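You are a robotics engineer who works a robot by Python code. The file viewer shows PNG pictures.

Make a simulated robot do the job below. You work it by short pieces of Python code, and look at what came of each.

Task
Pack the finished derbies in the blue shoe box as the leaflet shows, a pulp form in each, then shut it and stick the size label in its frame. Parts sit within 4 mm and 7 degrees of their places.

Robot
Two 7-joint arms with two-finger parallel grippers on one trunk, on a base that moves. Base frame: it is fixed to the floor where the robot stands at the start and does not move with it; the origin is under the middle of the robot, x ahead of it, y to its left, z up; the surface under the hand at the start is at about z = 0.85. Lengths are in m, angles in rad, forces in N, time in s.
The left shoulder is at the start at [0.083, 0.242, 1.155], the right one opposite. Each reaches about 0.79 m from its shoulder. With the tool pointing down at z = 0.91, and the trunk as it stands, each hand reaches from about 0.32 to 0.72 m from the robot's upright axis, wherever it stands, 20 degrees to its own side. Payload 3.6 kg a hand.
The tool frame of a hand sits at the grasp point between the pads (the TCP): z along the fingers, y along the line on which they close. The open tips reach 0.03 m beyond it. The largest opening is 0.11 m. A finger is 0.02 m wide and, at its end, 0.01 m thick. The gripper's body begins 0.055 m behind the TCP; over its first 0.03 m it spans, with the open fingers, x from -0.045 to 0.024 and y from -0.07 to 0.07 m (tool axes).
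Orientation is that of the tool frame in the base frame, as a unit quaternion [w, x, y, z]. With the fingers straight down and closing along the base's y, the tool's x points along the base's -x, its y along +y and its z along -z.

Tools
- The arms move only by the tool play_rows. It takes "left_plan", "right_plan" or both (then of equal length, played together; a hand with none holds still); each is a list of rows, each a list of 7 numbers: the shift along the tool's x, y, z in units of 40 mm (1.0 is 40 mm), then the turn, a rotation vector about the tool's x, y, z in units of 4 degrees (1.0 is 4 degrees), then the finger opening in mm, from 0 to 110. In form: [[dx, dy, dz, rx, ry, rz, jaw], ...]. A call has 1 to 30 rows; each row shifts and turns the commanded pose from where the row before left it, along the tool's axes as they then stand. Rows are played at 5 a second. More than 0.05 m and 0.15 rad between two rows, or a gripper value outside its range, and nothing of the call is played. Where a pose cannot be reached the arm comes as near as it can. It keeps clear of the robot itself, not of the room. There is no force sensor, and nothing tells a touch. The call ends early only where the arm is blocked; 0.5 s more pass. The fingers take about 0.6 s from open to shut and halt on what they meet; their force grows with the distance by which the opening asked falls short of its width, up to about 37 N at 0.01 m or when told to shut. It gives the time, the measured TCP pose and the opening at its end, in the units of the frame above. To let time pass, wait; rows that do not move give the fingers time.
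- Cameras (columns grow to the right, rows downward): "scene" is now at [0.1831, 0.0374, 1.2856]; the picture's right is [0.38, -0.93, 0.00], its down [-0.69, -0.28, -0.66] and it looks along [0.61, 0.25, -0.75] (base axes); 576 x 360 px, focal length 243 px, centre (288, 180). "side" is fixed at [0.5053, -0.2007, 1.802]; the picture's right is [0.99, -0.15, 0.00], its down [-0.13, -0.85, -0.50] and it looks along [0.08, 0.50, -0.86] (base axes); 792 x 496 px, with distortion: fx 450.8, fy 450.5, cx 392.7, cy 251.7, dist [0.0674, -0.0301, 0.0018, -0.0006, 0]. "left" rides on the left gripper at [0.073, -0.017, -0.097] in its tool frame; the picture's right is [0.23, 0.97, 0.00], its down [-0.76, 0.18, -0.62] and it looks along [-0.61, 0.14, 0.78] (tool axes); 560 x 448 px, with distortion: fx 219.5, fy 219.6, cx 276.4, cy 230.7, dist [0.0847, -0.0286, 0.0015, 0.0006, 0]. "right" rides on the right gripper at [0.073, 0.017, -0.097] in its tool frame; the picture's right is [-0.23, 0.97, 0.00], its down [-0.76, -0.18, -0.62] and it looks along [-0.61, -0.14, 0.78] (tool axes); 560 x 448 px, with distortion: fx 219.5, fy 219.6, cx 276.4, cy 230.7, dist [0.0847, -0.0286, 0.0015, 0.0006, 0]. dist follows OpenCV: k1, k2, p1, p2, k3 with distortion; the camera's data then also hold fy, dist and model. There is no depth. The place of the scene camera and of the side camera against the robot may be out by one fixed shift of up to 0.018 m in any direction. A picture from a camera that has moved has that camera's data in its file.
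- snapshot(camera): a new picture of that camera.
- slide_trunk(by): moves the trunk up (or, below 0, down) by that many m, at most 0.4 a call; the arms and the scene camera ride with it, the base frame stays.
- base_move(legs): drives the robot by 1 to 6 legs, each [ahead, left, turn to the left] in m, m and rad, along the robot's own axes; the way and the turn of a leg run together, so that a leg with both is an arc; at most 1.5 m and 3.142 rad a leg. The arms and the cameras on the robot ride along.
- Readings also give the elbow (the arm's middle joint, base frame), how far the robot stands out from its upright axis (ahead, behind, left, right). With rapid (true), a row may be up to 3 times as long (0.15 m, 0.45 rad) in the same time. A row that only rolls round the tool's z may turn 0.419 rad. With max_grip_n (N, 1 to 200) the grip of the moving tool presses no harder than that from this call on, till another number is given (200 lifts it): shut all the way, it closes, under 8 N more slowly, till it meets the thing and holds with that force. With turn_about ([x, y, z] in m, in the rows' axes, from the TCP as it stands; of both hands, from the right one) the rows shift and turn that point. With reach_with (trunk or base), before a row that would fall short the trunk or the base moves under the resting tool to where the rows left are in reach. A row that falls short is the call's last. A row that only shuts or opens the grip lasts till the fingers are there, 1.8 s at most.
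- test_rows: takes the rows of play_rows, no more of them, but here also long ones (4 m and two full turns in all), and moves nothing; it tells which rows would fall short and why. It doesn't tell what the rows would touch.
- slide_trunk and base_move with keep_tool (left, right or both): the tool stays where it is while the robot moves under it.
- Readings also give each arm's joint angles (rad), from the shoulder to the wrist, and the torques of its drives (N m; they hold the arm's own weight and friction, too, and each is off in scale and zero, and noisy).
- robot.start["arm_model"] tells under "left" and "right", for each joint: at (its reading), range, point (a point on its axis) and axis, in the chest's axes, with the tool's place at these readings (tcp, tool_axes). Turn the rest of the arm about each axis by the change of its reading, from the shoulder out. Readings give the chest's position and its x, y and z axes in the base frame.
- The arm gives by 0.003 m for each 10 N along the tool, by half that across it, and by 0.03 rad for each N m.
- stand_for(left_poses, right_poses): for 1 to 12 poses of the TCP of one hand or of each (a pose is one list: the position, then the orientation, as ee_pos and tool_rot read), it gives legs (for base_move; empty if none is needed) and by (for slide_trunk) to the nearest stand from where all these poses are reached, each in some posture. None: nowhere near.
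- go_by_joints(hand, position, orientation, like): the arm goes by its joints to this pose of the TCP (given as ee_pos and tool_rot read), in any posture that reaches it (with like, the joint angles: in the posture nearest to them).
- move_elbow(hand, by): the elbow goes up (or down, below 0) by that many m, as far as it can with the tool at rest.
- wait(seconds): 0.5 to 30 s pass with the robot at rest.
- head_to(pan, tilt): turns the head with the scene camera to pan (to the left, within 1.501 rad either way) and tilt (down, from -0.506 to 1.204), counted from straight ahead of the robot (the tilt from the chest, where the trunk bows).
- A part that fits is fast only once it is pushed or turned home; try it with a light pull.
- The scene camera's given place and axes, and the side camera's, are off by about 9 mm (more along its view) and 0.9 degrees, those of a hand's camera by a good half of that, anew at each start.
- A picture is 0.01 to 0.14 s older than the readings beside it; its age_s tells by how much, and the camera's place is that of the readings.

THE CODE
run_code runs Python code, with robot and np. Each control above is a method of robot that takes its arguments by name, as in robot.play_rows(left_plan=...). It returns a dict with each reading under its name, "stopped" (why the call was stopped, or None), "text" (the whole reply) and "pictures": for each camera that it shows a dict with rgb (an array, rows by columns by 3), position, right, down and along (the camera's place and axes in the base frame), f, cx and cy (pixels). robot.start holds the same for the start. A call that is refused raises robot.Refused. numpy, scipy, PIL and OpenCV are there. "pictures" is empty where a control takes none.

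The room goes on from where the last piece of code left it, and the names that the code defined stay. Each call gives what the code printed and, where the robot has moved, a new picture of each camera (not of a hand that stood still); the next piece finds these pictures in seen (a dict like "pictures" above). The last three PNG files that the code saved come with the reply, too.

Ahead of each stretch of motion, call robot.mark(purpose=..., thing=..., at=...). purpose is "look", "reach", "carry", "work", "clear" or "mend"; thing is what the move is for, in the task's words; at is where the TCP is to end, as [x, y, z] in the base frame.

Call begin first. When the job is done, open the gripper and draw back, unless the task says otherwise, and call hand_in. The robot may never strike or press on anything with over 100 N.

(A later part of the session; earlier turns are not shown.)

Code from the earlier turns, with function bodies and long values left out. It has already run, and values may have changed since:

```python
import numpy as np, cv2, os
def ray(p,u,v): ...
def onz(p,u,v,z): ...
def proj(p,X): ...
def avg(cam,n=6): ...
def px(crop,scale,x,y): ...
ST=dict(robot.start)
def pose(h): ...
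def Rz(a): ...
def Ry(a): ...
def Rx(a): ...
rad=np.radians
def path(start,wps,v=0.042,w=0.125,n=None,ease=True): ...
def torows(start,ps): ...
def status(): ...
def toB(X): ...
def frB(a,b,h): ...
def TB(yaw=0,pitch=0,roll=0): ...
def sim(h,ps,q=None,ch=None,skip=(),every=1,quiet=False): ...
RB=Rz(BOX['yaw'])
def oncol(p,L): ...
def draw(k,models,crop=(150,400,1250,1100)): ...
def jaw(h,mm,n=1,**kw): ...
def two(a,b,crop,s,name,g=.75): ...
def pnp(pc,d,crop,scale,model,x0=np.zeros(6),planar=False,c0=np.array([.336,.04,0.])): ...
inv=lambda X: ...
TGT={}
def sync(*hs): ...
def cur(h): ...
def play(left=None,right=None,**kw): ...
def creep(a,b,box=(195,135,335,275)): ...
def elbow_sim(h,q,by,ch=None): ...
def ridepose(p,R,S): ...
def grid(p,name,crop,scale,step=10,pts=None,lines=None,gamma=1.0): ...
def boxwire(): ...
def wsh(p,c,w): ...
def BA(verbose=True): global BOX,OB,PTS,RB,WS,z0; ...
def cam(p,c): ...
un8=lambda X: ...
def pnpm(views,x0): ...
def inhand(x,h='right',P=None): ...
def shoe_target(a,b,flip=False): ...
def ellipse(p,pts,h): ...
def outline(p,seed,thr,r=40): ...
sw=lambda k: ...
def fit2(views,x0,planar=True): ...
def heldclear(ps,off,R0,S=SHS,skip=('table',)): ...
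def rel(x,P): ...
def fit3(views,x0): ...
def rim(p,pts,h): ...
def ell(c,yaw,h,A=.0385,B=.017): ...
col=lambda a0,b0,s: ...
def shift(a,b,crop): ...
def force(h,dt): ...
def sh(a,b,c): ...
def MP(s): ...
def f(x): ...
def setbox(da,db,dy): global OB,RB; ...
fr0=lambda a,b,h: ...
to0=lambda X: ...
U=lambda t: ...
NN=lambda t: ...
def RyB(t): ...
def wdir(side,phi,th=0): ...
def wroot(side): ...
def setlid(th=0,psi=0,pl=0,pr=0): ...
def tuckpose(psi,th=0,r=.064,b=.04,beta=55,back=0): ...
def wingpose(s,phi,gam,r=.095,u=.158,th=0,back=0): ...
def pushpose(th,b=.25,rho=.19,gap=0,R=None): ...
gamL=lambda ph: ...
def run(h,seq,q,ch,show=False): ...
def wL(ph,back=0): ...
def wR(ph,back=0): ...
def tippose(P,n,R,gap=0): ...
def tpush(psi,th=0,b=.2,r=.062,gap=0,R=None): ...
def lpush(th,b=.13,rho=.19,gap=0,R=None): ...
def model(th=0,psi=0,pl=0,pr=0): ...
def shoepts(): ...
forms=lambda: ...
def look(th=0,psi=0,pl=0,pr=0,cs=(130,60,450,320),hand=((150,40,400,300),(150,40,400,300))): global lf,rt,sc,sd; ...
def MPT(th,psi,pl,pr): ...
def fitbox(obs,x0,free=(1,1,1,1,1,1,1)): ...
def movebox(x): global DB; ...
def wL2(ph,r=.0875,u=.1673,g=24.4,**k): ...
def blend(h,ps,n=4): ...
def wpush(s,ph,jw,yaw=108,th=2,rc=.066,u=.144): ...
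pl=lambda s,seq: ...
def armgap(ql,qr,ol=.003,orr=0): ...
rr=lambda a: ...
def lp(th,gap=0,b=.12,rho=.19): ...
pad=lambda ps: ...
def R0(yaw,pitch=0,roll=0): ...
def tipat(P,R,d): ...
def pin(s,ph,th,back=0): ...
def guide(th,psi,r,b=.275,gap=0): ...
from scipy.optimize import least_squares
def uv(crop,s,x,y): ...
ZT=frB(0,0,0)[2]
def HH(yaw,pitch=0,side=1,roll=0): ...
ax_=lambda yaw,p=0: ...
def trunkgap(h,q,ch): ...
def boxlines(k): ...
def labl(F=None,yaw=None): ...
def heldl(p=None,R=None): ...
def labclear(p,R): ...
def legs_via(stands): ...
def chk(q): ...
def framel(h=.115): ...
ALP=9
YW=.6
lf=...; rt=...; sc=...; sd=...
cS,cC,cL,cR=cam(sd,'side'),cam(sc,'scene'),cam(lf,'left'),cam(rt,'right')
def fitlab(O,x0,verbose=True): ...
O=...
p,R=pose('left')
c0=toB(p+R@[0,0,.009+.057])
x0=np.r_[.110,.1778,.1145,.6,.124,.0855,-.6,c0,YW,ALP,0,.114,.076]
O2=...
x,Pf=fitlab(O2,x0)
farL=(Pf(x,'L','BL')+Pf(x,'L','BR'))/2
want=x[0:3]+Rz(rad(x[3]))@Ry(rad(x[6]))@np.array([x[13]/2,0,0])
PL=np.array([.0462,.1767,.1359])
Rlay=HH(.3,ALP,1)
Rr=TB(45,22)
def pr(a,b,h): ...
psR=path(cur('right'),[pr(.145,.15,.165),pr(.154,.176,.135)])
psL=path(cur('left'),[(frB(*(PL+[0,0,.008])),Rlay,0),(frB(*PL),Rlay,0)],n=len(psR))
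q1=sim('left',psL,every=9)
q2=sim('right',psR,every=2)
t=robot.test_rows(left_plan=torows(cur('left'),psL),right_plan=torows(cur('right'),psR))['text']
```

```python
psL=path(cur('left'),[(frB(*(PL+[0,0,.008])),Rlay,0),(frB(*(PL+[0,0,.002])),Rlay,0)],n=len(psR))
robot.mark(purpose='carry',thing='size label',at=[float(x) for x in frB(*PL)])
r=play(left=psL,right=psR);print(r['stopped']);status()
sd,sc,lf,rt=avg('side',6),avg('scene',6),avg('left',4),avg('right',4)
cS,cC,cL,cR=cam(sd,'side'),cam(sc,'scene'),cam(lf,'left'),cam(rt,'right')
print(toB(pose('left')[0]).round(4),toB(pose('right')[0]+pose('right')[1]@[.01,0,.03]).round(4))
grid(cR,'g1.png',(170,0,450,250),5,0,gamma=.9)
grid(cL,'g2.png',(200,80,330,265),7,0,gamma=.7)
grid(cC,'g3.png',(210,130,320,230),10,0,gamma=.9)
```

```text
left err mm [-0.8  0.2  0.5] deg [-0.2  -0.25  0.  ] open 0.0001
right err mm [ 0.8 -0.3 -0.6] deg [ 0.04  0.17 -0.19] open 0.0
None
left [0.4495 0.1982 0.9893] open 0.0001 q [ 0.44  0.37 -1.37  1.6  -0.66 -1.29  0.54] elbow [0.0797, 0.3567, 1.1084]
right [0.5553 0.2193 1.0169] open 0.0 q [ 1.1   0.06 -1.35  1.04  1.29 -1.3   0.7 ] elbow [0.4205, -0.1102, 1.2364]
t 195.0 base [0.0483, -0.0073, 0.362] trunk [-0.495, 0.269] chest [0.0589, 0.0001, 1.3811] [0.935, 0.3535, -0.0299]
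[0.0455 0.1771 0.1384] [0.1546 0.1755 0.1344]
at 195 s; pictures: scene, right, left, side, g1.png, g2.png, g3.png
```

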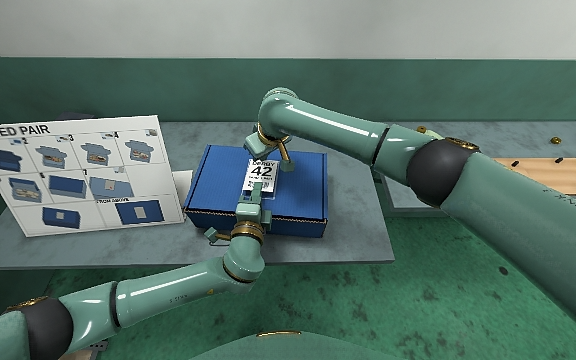

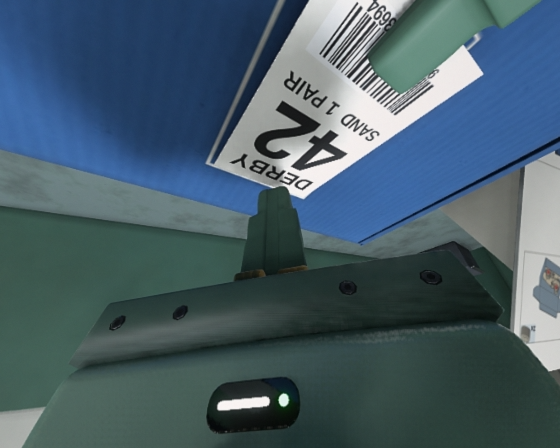

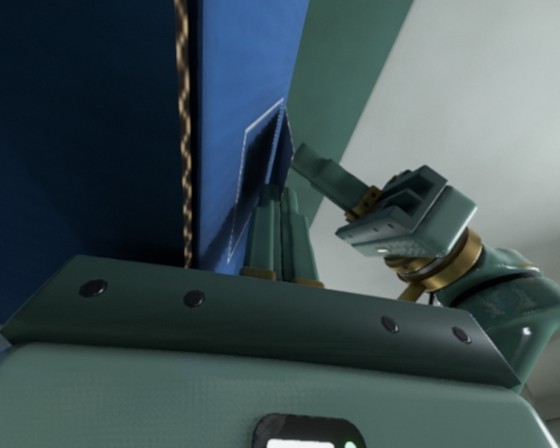

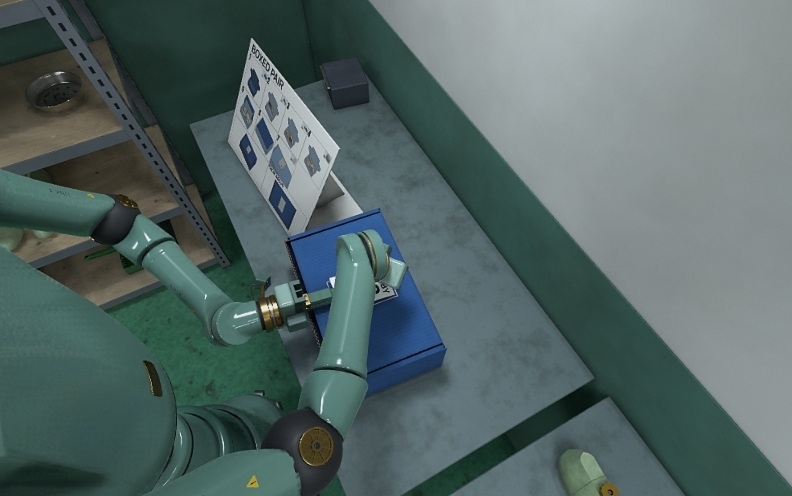

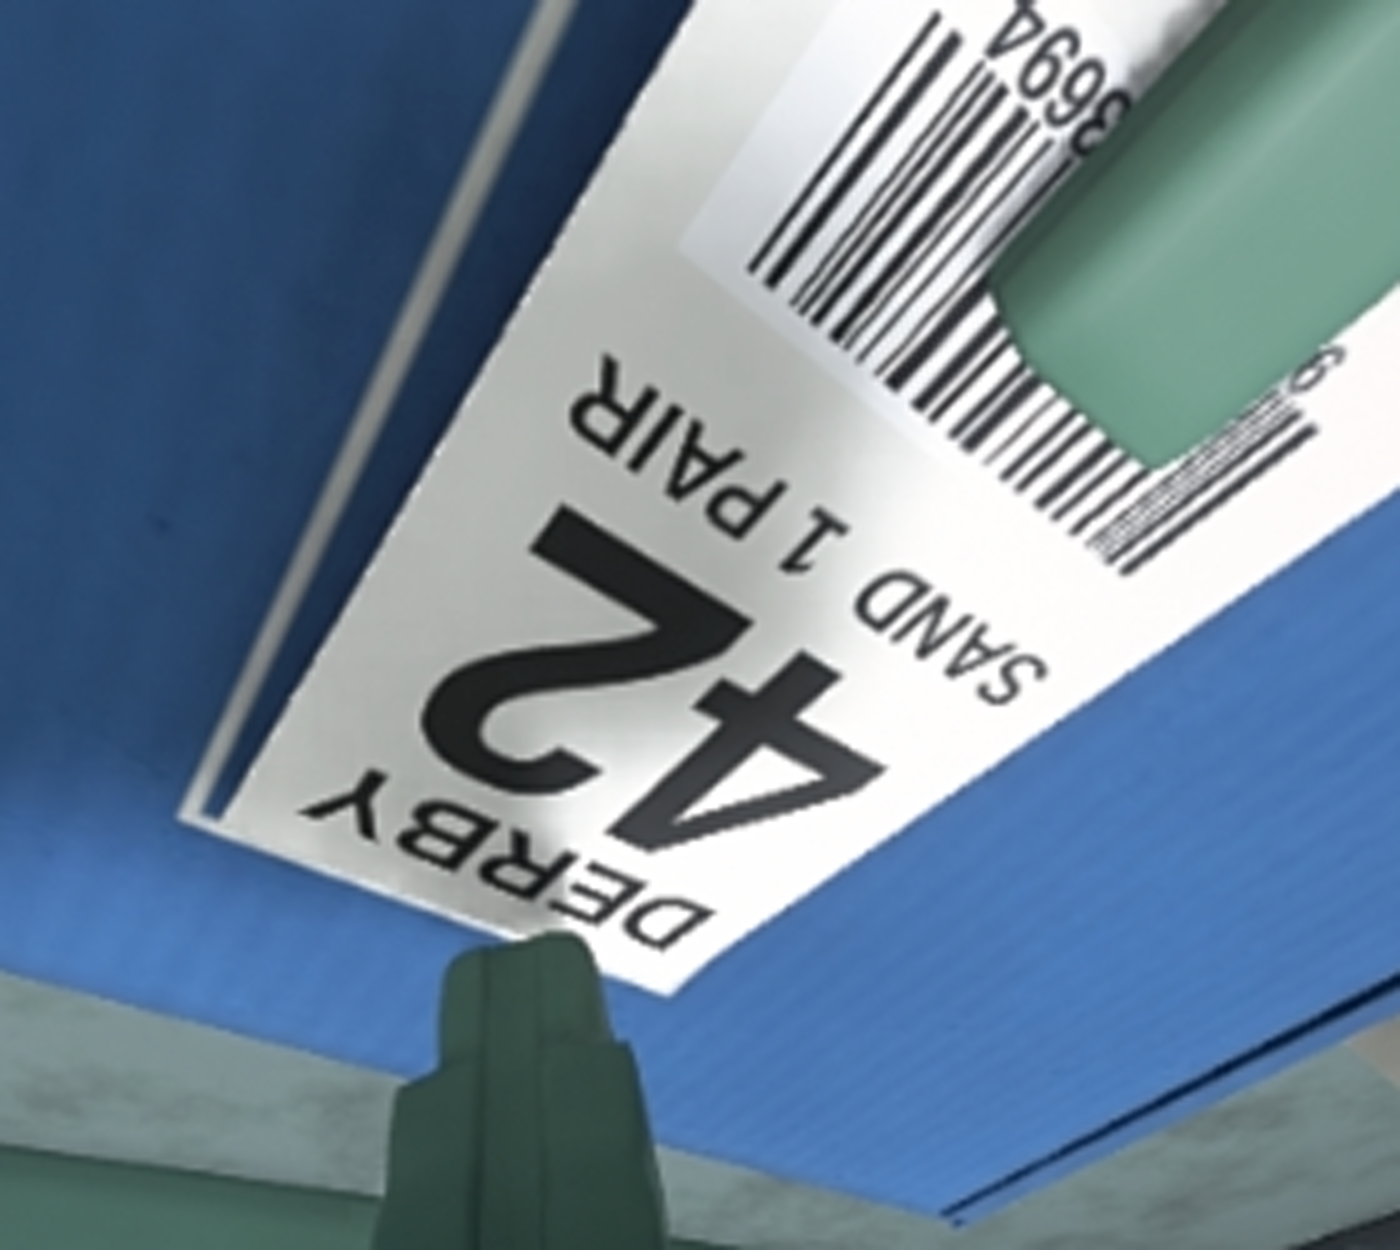

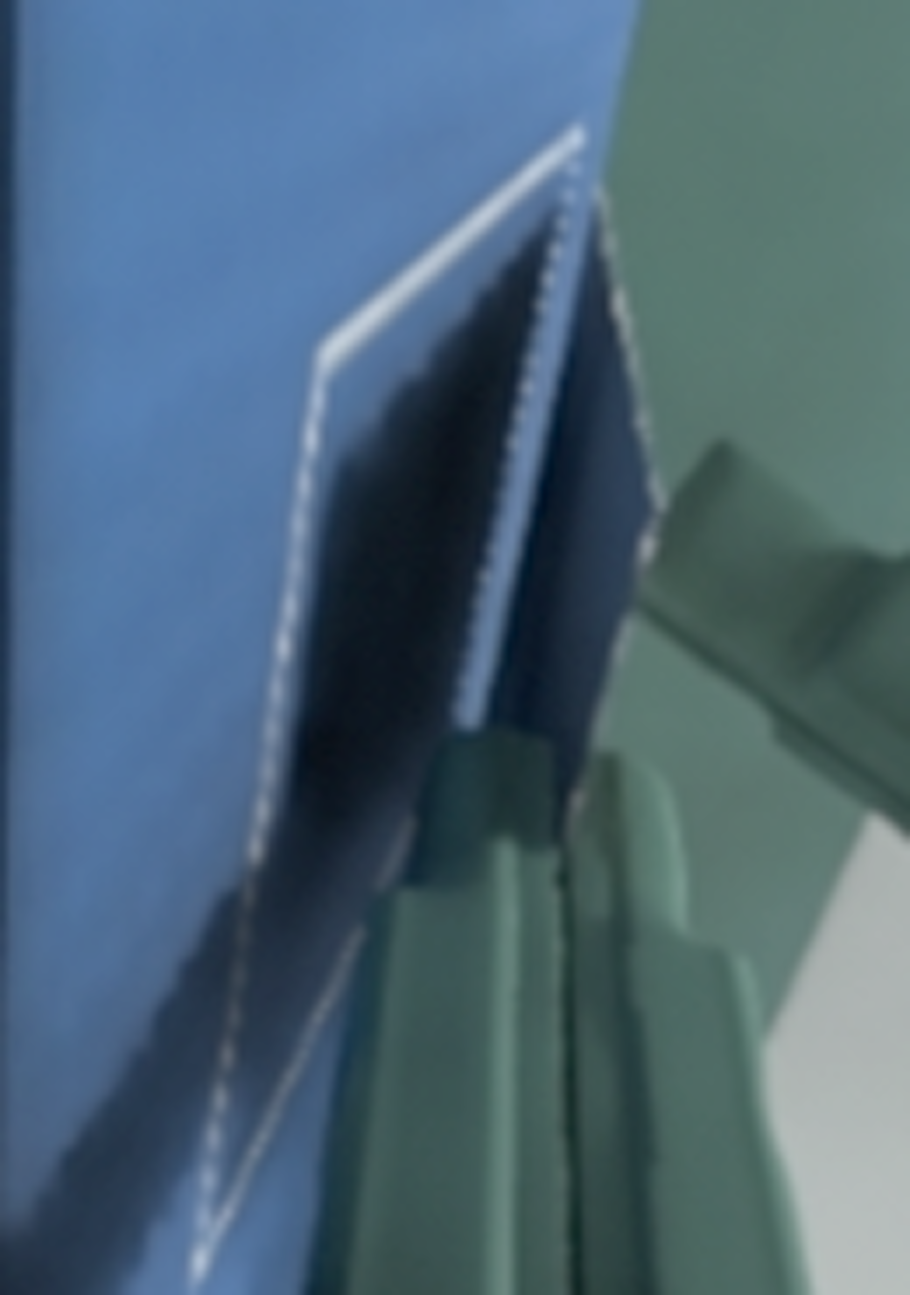

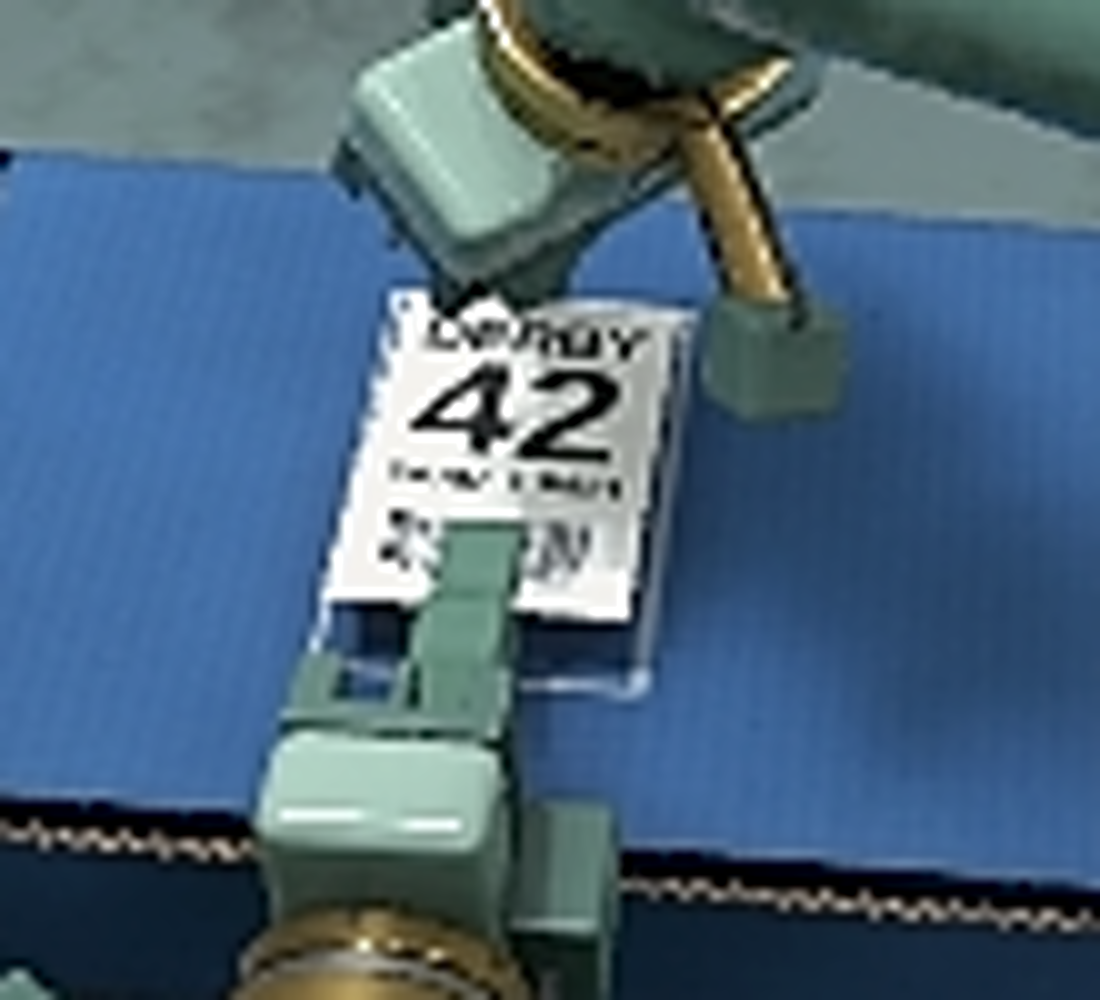

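```python
grid(cR,'g1.png',(430,0,520,100),10,0,gamma=.9)
grid(cS,'g2.png',(310,255,410,325),12,0,gamma=.9)
O3=[('right',cR,w,c,*px((170,0),5,*xy)) for w,c,xy in[('F','BR',(190,817)),('L','BR',(219,826)),('L','BL',(668,997))]]+[('right',cR,'L','FL',483.5,73.5),('right',cR,'F','FL',480,37.5)]
O3+=[('left',cL,w,c,*px((200,80),7,*xy)) for w,c,xy in[('F','FL',(325,357)),('F','BL',(584,128)),('F','FR',(197,1283)),('L','BL',(598,172)),('L','FL',(662,505))]]
O3+=[('scene',cC,w,c,*px((210,130),10,*xy)) for w,c,xy in[('F','BR',(695,313)),('F','FR',(643,690)),('L','FR',(630,622)),('L','FL',(322,598))]]
x1=x[:15].copy();x1[7:10]+=[.007,-.002,-.012]
x3,Pf=fitlab(O3,x1)
farL=(Pf(x3,'L','BL')+Pf(x3,'L','BR'))/2
want=x3[0:3]+Rz(rad(x3[3]))@Ry(rad(x3[6]))@np.array([x3[13]/2,0,0])
print('far edge now',farL.round(4),'wanted',want.round(4),'delta',(want-farL).round(4))
```

```text
frame [ 0.1109  0.1765  0.1157  0.1423  0.1234  0.0835 -0.5977] 
label [0.1137 0.1759 0.1276 0.6662 8.8339 1.3426 0.1155 0.0763] 
shift {'left': [0.0004, -0.0007, 0.0002], 'right': [-0.0009, 0.003, -0.0016], 'scene': [-0.0016, 0.0015, 0.0003]} rms px 0.18
far edge now [0.1707 0.1765 0.1187] wanted [0.1686 0.1766 0.1163] delta [-0.0021  0.0001 -0.0024]
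at 195 s; pictures: g1.png, g2.png
```

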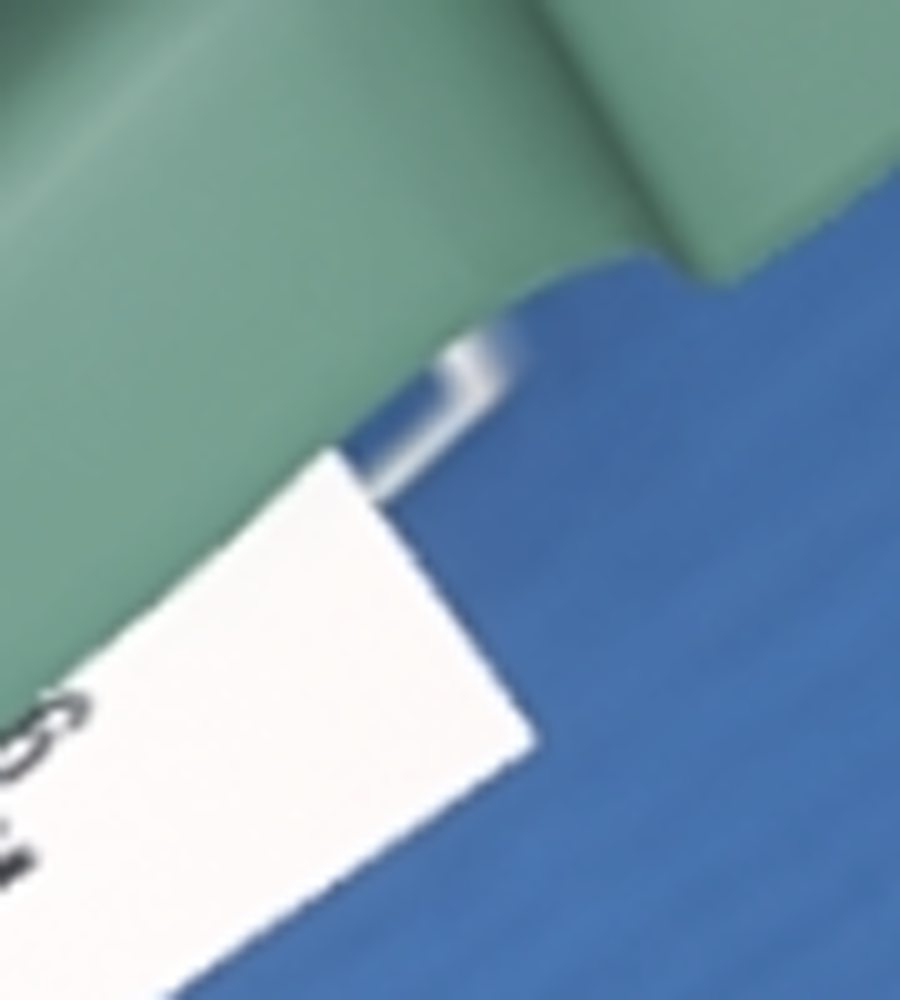

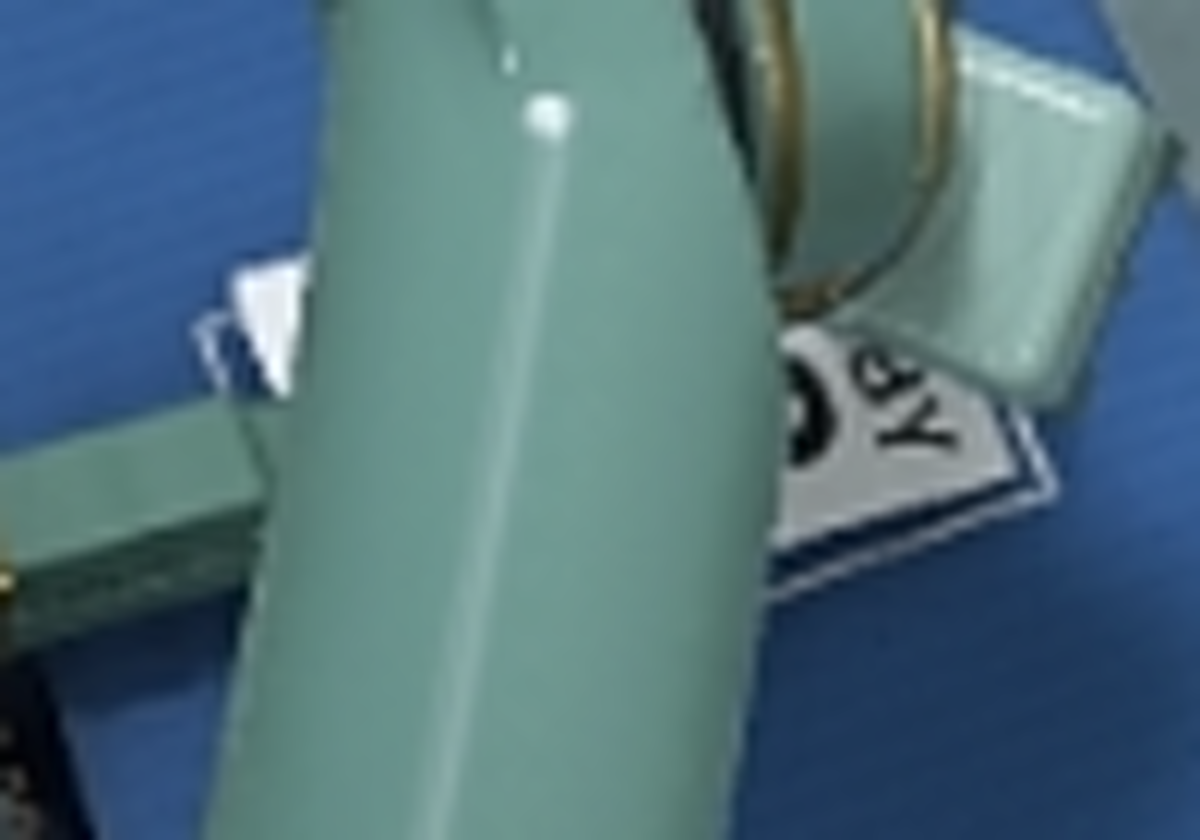

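```python
O4=O3+[('side',cS,w,c,*px((310,255),12,*xy)) for w,c,xy in[('F','FL',(202,325)),('L','FL',(229,271)),('F','BR',(1052,492)),('L','BR',(1020,473))]]
x3,Pf=fitlab(O4,x1)
farL=(Pf(x3,'L','BL')+Pf(x3,'L','BR'))/2
want=x3[0:3]+Rz(rad(x3[3]))@Ry(rad(x3[6]))@np.array([x3[13]/2,0,0])
print('far edge now',farL.round(4),'wanted',want.round(4),'delta',(want-farL).round(4))
print({c:Pf(x3,'L',c).round(4).tolist() for c in('FL','FR','BL','BR')})
for xy in[(723,437),(640,590)]:
    o,d=ray(cL,*px((200,80),7,*xy));o=toB(o);d=d@RB;print([(o+d*(a-o[0])/d[0]).round(4) for a in(.15,.16)])
p,R=pose('right')
grid(cL,'g1.png',(270,120,350,200),12,0,lines=[[p+R@np.array(v) for v in[(.01,.01,.0),(.01,.01,.03),(-.01,.01,.03),(-.01,.01,0)]],[p+R@np.array(v) for v in[(.01,.01,.03),(.01,-.01,.03),(.01,-.01,0)]]],gamma=.6)
```

```text
frame [ 0.1105  0.1767  0.1158  0.1155  0.1235  0.0833 -0.5275] 
label [0.113  0.1761 0.1278 0.593  8.7988 1.2085 0.1151 0.0761] 
shift {'left': [0.0006, -0.0008, 0.0001], 'right': [-0.0004, 0.0027, -0.0016], 'scene': [-0.0013, 0.0012, 0.0004], 'side': [-0.0018, 0.0013, 0.0006]} rms px 0.26
far edge now [0.1698 0.1767 0.119 ] wanted [0.168  0.1768 0.1163] delta [-0.0018  0.0002 -0.0027]
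{'FL': [0.0558, 0.2135, 0.1374], 'FR': [0.0564, 0.1374, 0.1358], 'BL': [0.1696, 0.2147, 0.1198], 'BR': [0.1701, 0.1386, 0.1182]}
[array([0.15  , 0.194 , 0.1431]), array([0.16  , 0.1914, 0.1434])]
[array([0.15  , 0.1732, 0.1385]), array([0.16  , 0.1696, 0.1385])]
at 195 s; pictures: g1.png
```

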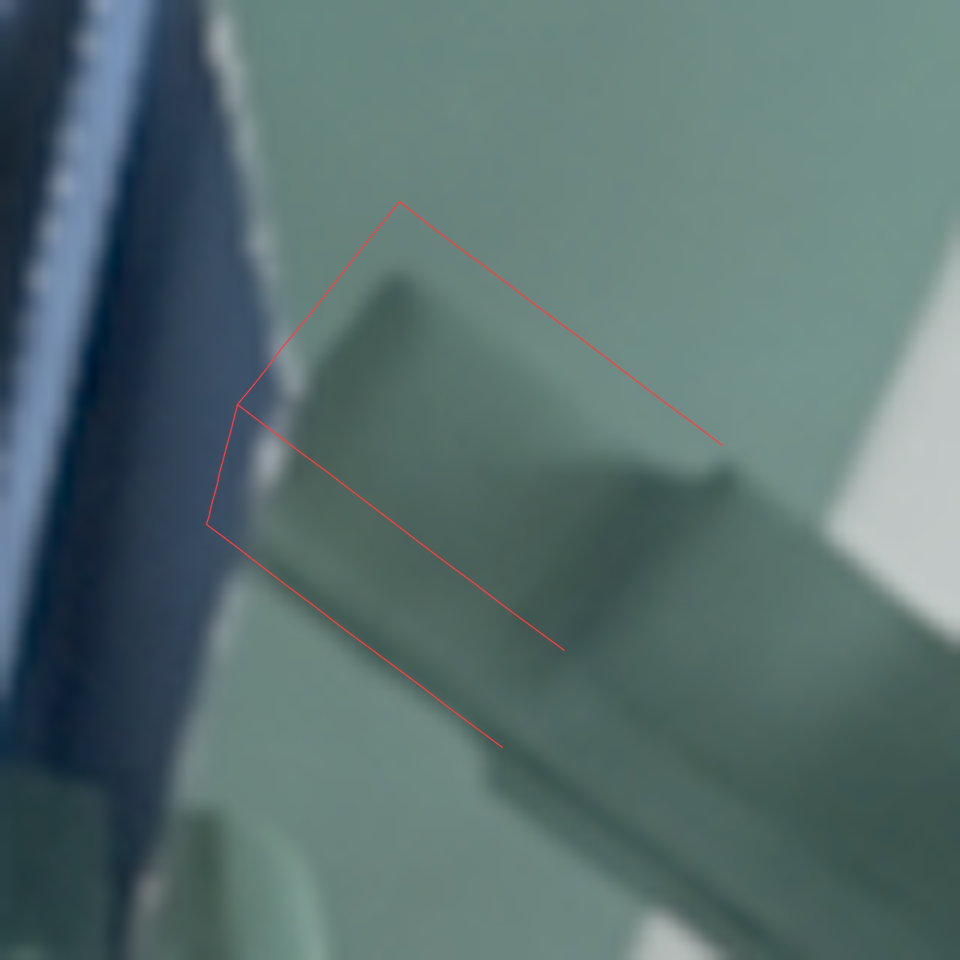

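```python
PL=np.array([.0438,.177,.1353])
TR0=np.mean([ST['right_joint torques']],0);TL0=np.array(ST['left_joint torques'])
psL=[(frB(.0444,.177,.137),Rlay,0),(frB(*PL),Rlay,0),(frB(*PL),Rlay,0),(frB(*PL),Rlay,0)]
psR=[pr(.154,.177,.131),pr(.154,.178,.125),pr(.154,.178,.120),pr(.154,.178,.1173)]
robot.mark(purpose='work',thing='size label',at=[float(x) for x in psR[-1][0]])
r=play(left=psL,right=psR);print(r['stopped'])
print(toB(pose('left')[0]).round(4),toB(pose('right')[0]+pose('right')[1]@[.01,0,.03]).round(4))
print(force('right',np.array(ST['right_joint torques'])-TR0),force('left',np.array(ST['left_joint torques'])-TL0))
sd,sc,lf,rt=avg('side',6),avg('scene',6),avg('left',4),avg('right',4)
cS,cC,cL,cR=cam(sd,'side'),cam(sc,'scene'),cam(lf,'left'),cam(rt,'right')
grid(cR,'g1.png',(170,0,450,250),5,0,gamma=.9)
grid(cL,'g2.png',(200,80,330,265),7,0,gamma=.7)
grid(cS,'g3.png',(310,255,410,325),12,0,gamma=.9)
```

```text
left err mm [-2.5  0.4 -0.9] deg [-0.1  -0.13 -0.01] open 0.0001
right err mm [1.7 0.8 0.4] deg [ 0.19  0.13 -0.18] open 0.0
None
[0.0415 0.178  0.1344] [0.1558 0.1785 0.1177]
[ 0.2  0.1 -2.5] [ 1.5 -1.7 -0.3]
at 196 s; pictures: scene, right, left, side, g1.png, g2.png, g3.png
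```

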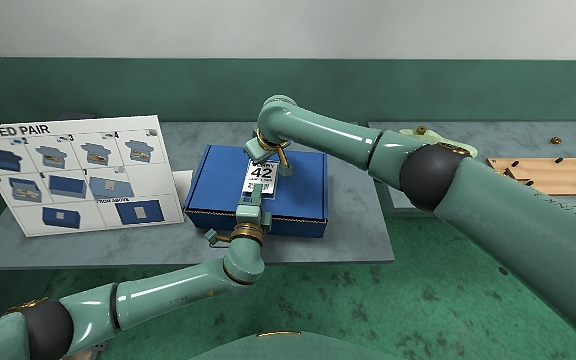

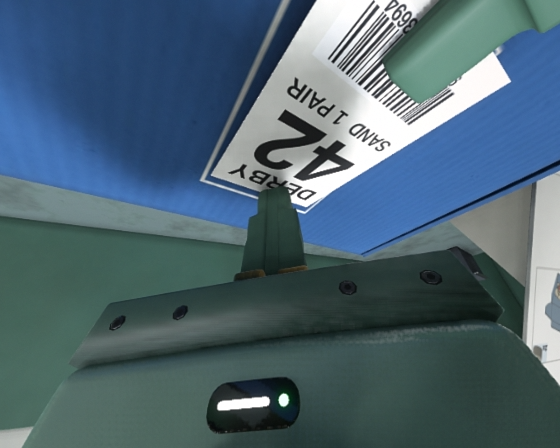

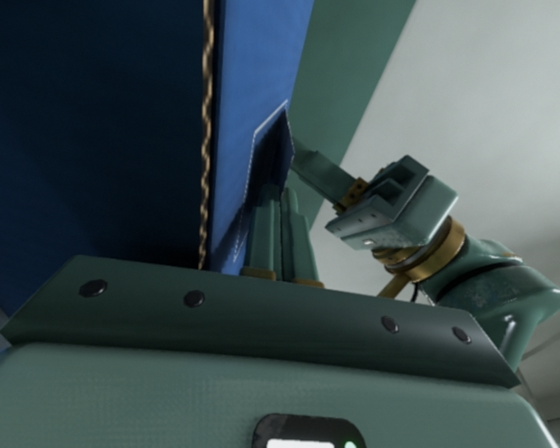

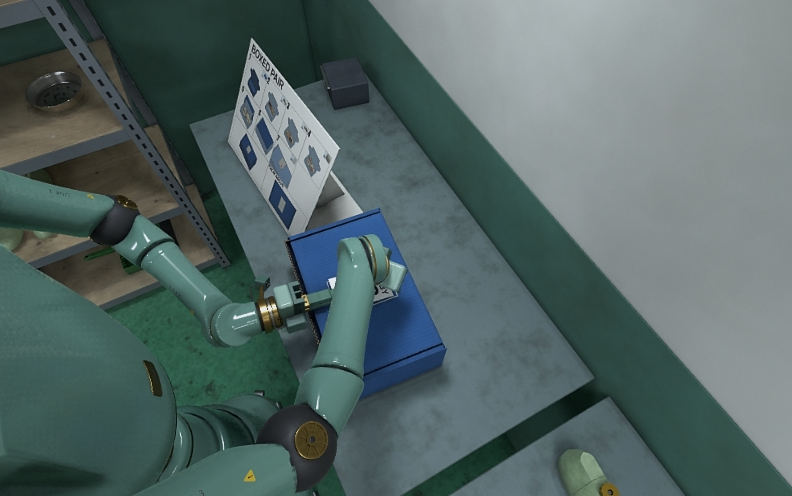

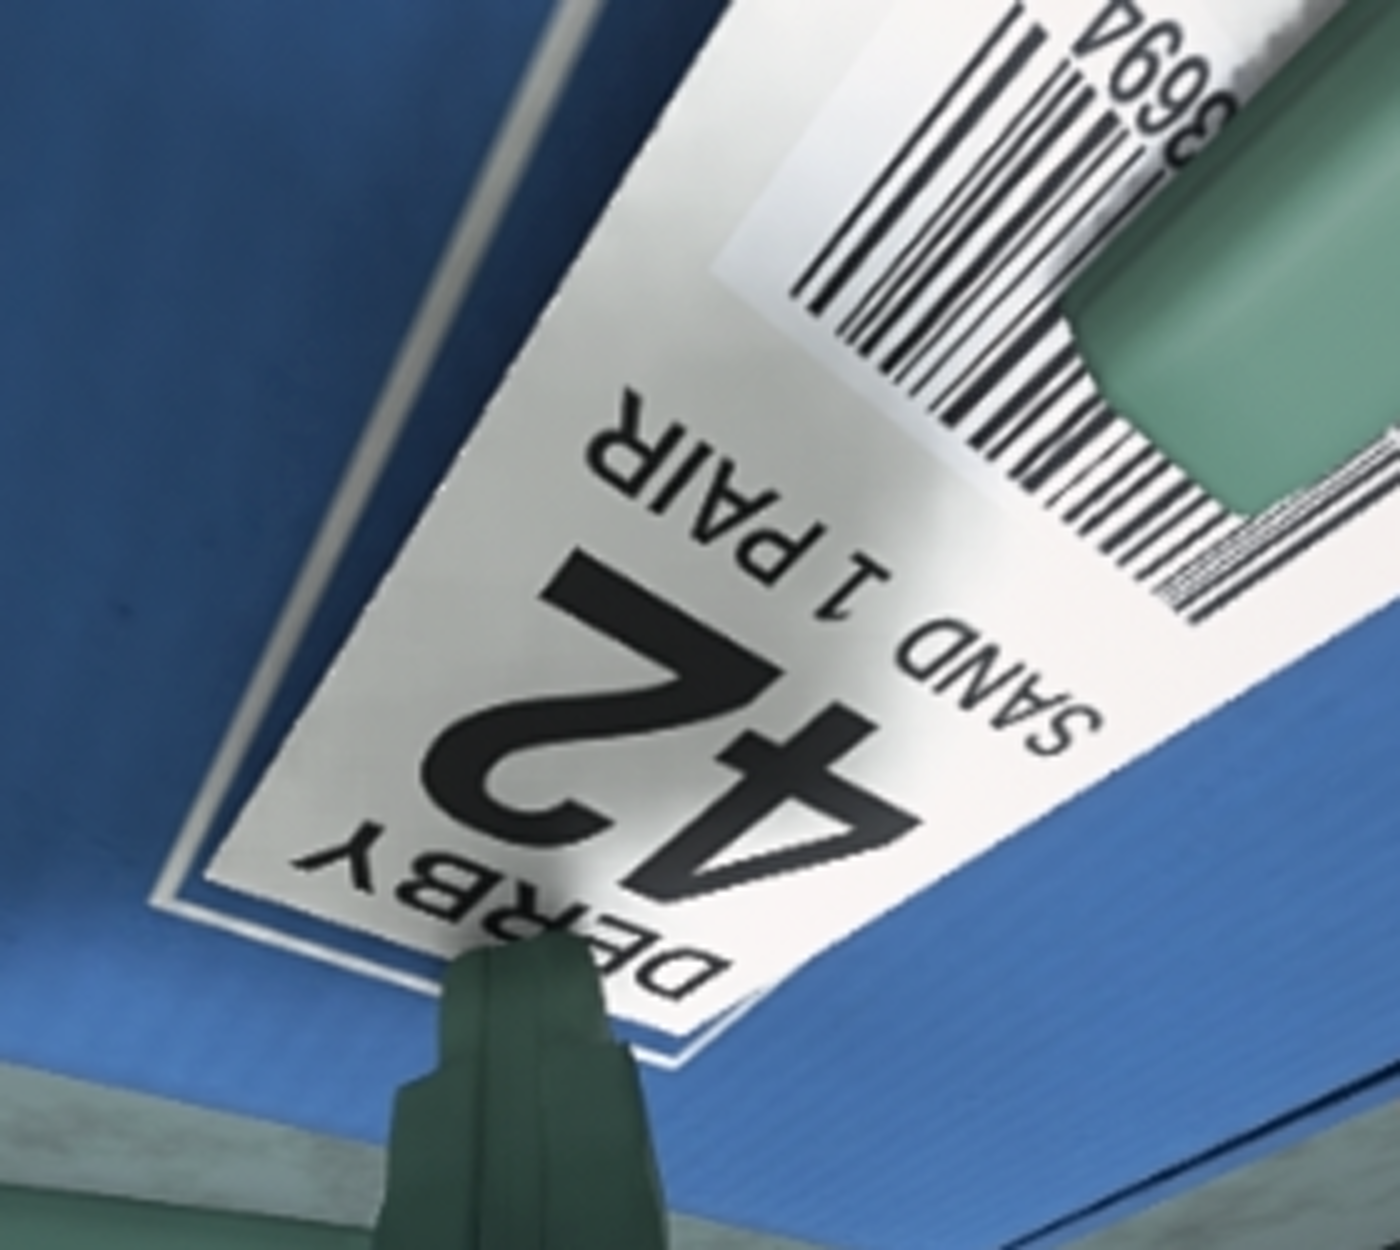

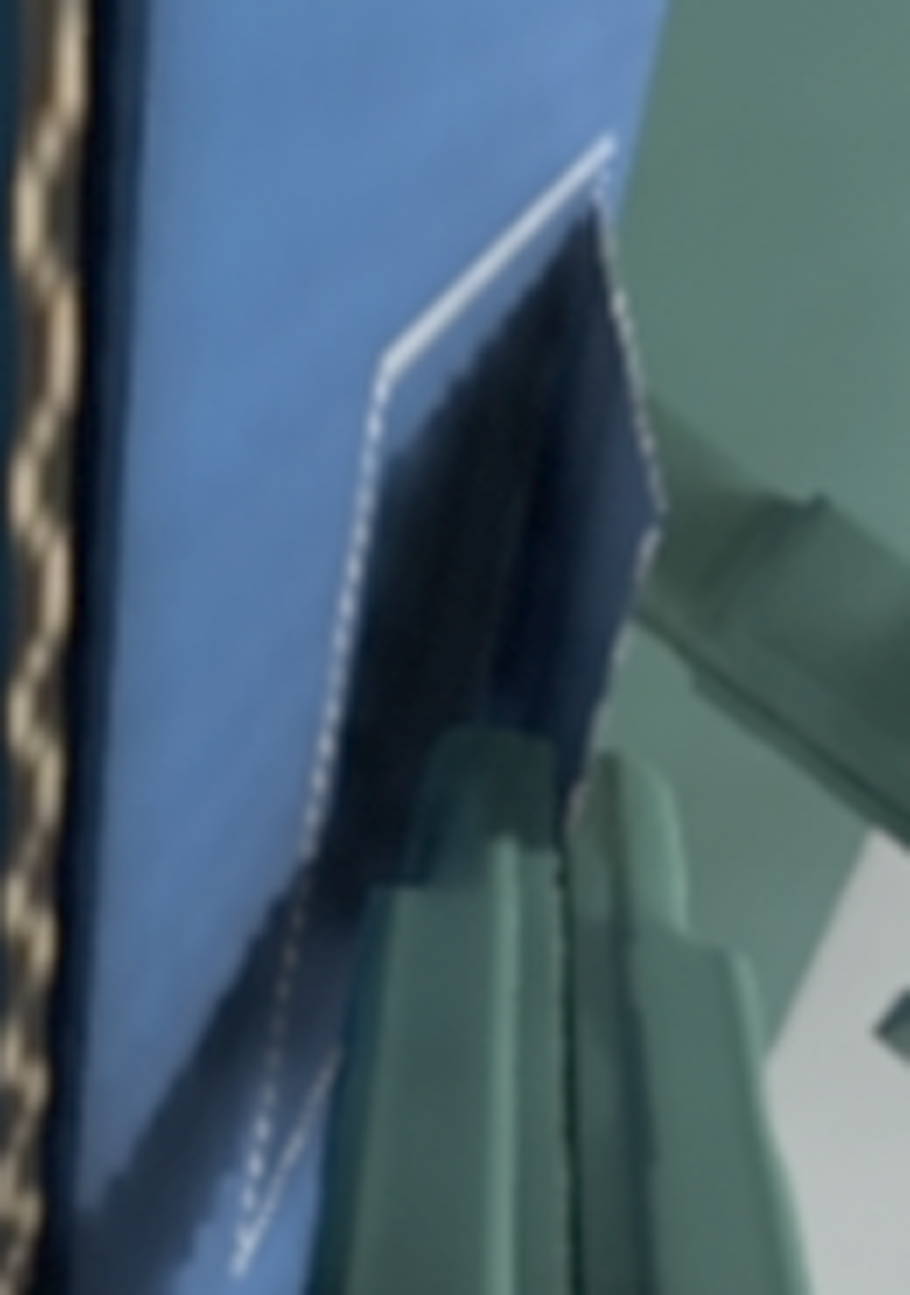

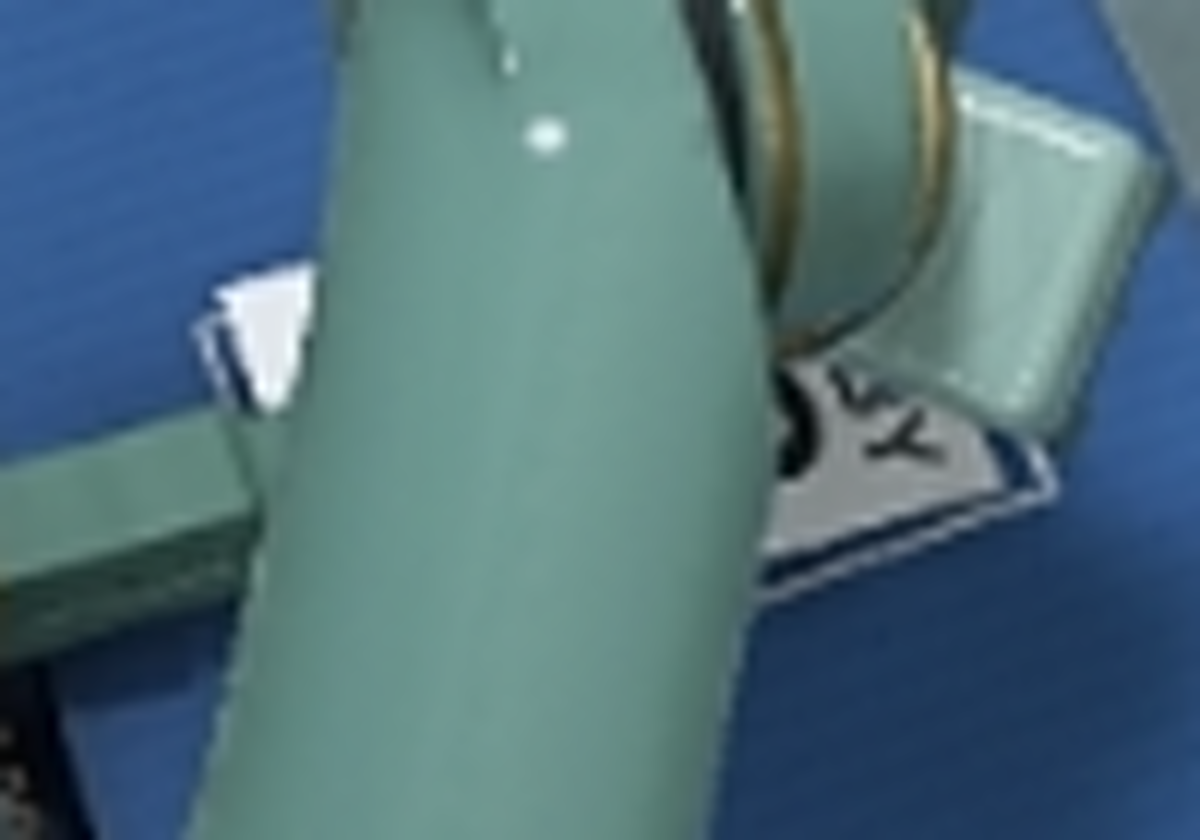

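```python
O5=[('right',cR,w,c,*px((170,0),5,*xy)) for w,c,xy in[('F','BR',(162,900)),('L','BR',(203,878)),('L','BL',(685,1037)),('F','BL',(677,1063))]]+[('right',cR,'L','FL',511,82.5)]
O5+=[('left',cL,w,c,*px((200,80),7,*xy)) for w,c,xy in[('F','FL',(388,368)),('F','BL',(615,140)),('F','FR',(236,1275)),('L','BL',(598,175)),('L','FL',(662,505))]]
O5+=[('side',cS,w,c,*px((310,255),12,*xy)) for w,c,xy in[('F','FL',(202,328)),('L','FL',(213,288)),('F','BR',(1052,492)),('L','BR',(1008,487))]]
x1=x3[:15].copy();x1[7:10]+=[-.004,.001,-.004]
x5,Pf=fitlab(O5,x1)
farL=(Pf(x5,'L','BL')+Pf(x5,'L','BR'))/2
want=x5[0:3]+Rz(rad(x5[3]))@Ry(rad(x5[6]))@np.array([x5[13]/2,0,0])
print('far edge now',farL.round(4),'wanted',want.round(4),'delta',(want-farL).round(4))
for hh in(.113,.115,.117):
    print(hh,[(o[2]+o[3],toB(onz(o[1],o[4],o[5],ZT+hh))[:2].round(4).tolist()) for o in O5[:4]])
p,R=pose('right')
grid(cR,'g1.png',(235,165,325,225),14,0,gamma=1)
```

```text
frame [ 0.1107  0.1769  0.1152 -0.1257  0.1228  0.0836 -0.5189] 
label [0.1098 0.1764 0.1245 0.3825 9.2627 0.2102 0.1146 0.0771] 
shift {'left': [0.0003, -0.0004, -0.0002], 'right': [-0.0003, 0.0018, -0.0019], 'side': [-0.0018, 0.0008, 0.001]} rms px 0.24
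far edge now [0.1664 0.1768 0.1153] wanted [0.168  0.1767 0.1157] delta [ 0.0016 -0.      0.0005]
0.113 [('FBR', [0.1726, 0.1369]), ('LBR', [0.1666, 0.14]), ('LBL', [0.1661, 0.2173]), ('FBL', [0.1724, 0.2209])]
0.115 [('FBR', [0.1705, 0.1364]), ('LBR', [0.1646, 0.1394]), ('LBL', [0.1641, 0.2152]), ('FBL', [0.1703, 0.2187])]
0.117 [('FBR', [0.1683, 0.1359]), ('LBR', [0.1626, 0.1389]), ('LBL', [0.1621, 0.2131]), ('FBL', [0.1681, 0.2165])]
at 196 s; pictures: g1.png
```

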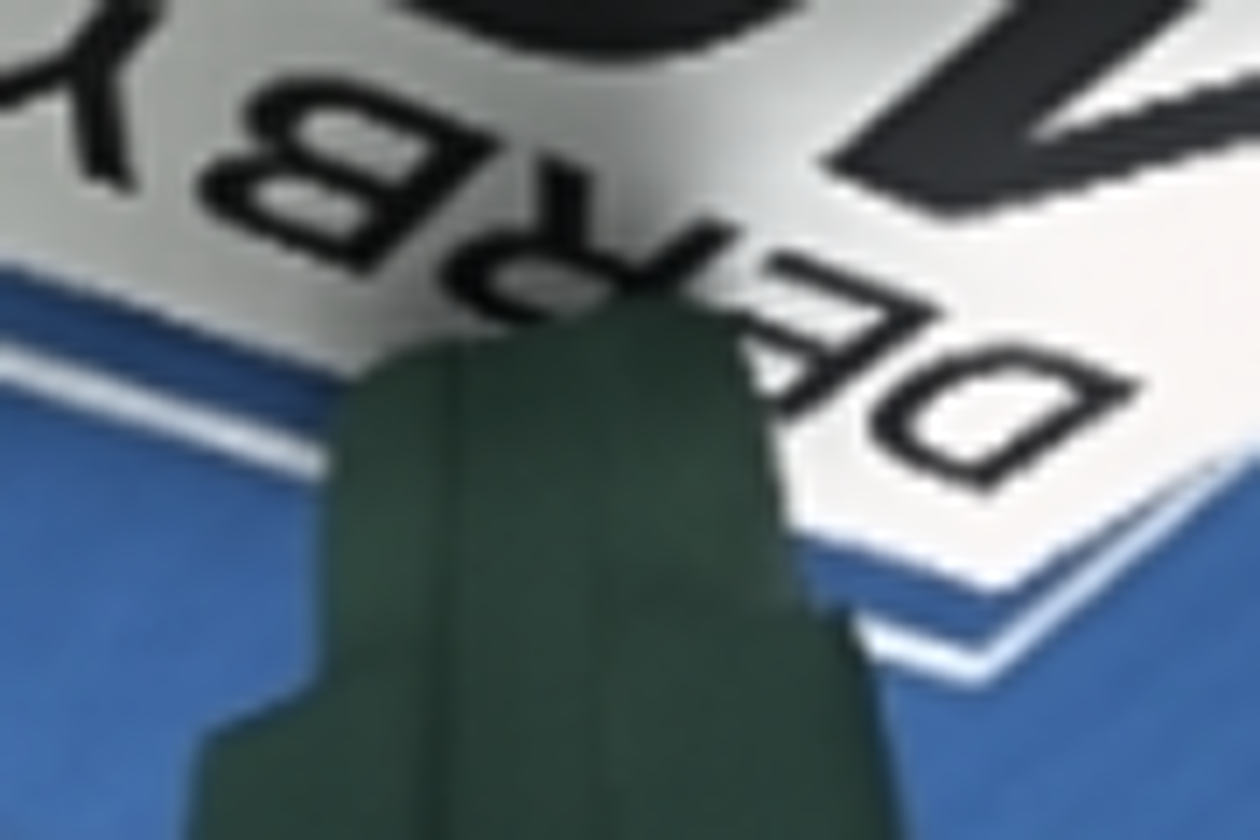

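```python
PL=np.array([.0454,.1768,.1356])
psL=[(frB(*PL),Rlay,0)]*4
psR=[pr(.154,.178,.1173),pr(.154,.178,.1173),pr(.154,.178,.116),pr(.154,.178,.1148)]
TR1=np.array(ST['right_joint torques'])
robot.mark(purpose='work',thing='size label',at=[float(x) for x in psR[-1][0]])
r=play(left=psL,right=psR);print(r['stopped'])
print(toB(pose('left')[0]).round(4),toB(pose('right')[0]+pose('right')[1]@[.01,0,.03]).round(4))
print(force('right',np.array(ST['right_joint torques'])-TR1))
sd,sc,lf,rt=avg('side',6),avg('scene',6),avg('left',4),avg('right',4)
cS,cC,cL,cR=cam(sd,'side'),cam(sc,'scene'),cam(lf,'left'),cam(rt,'right')
grid(cR,'g1.png',(180,140,340,230),9,0,gamma=1)
grid(cL,'g2.png',(200,80,330,265),7,0,gamma=.7)
```

```text
left err mm [-3.7  0.3 -0.9] deg [-0.1  -0.12  0.12] open 0.0001
right err mm [1.9 0.7 2.5] deg [ 0.31 -0.09 -0.14] open 0.0
None
[0.0419 0.1779 0.1347] [0.1561 0.1784 0.1173]
[ 0.7  2.4 -6.7]
at 197 s; pictures: scene, side, g1.png, g2.png
```

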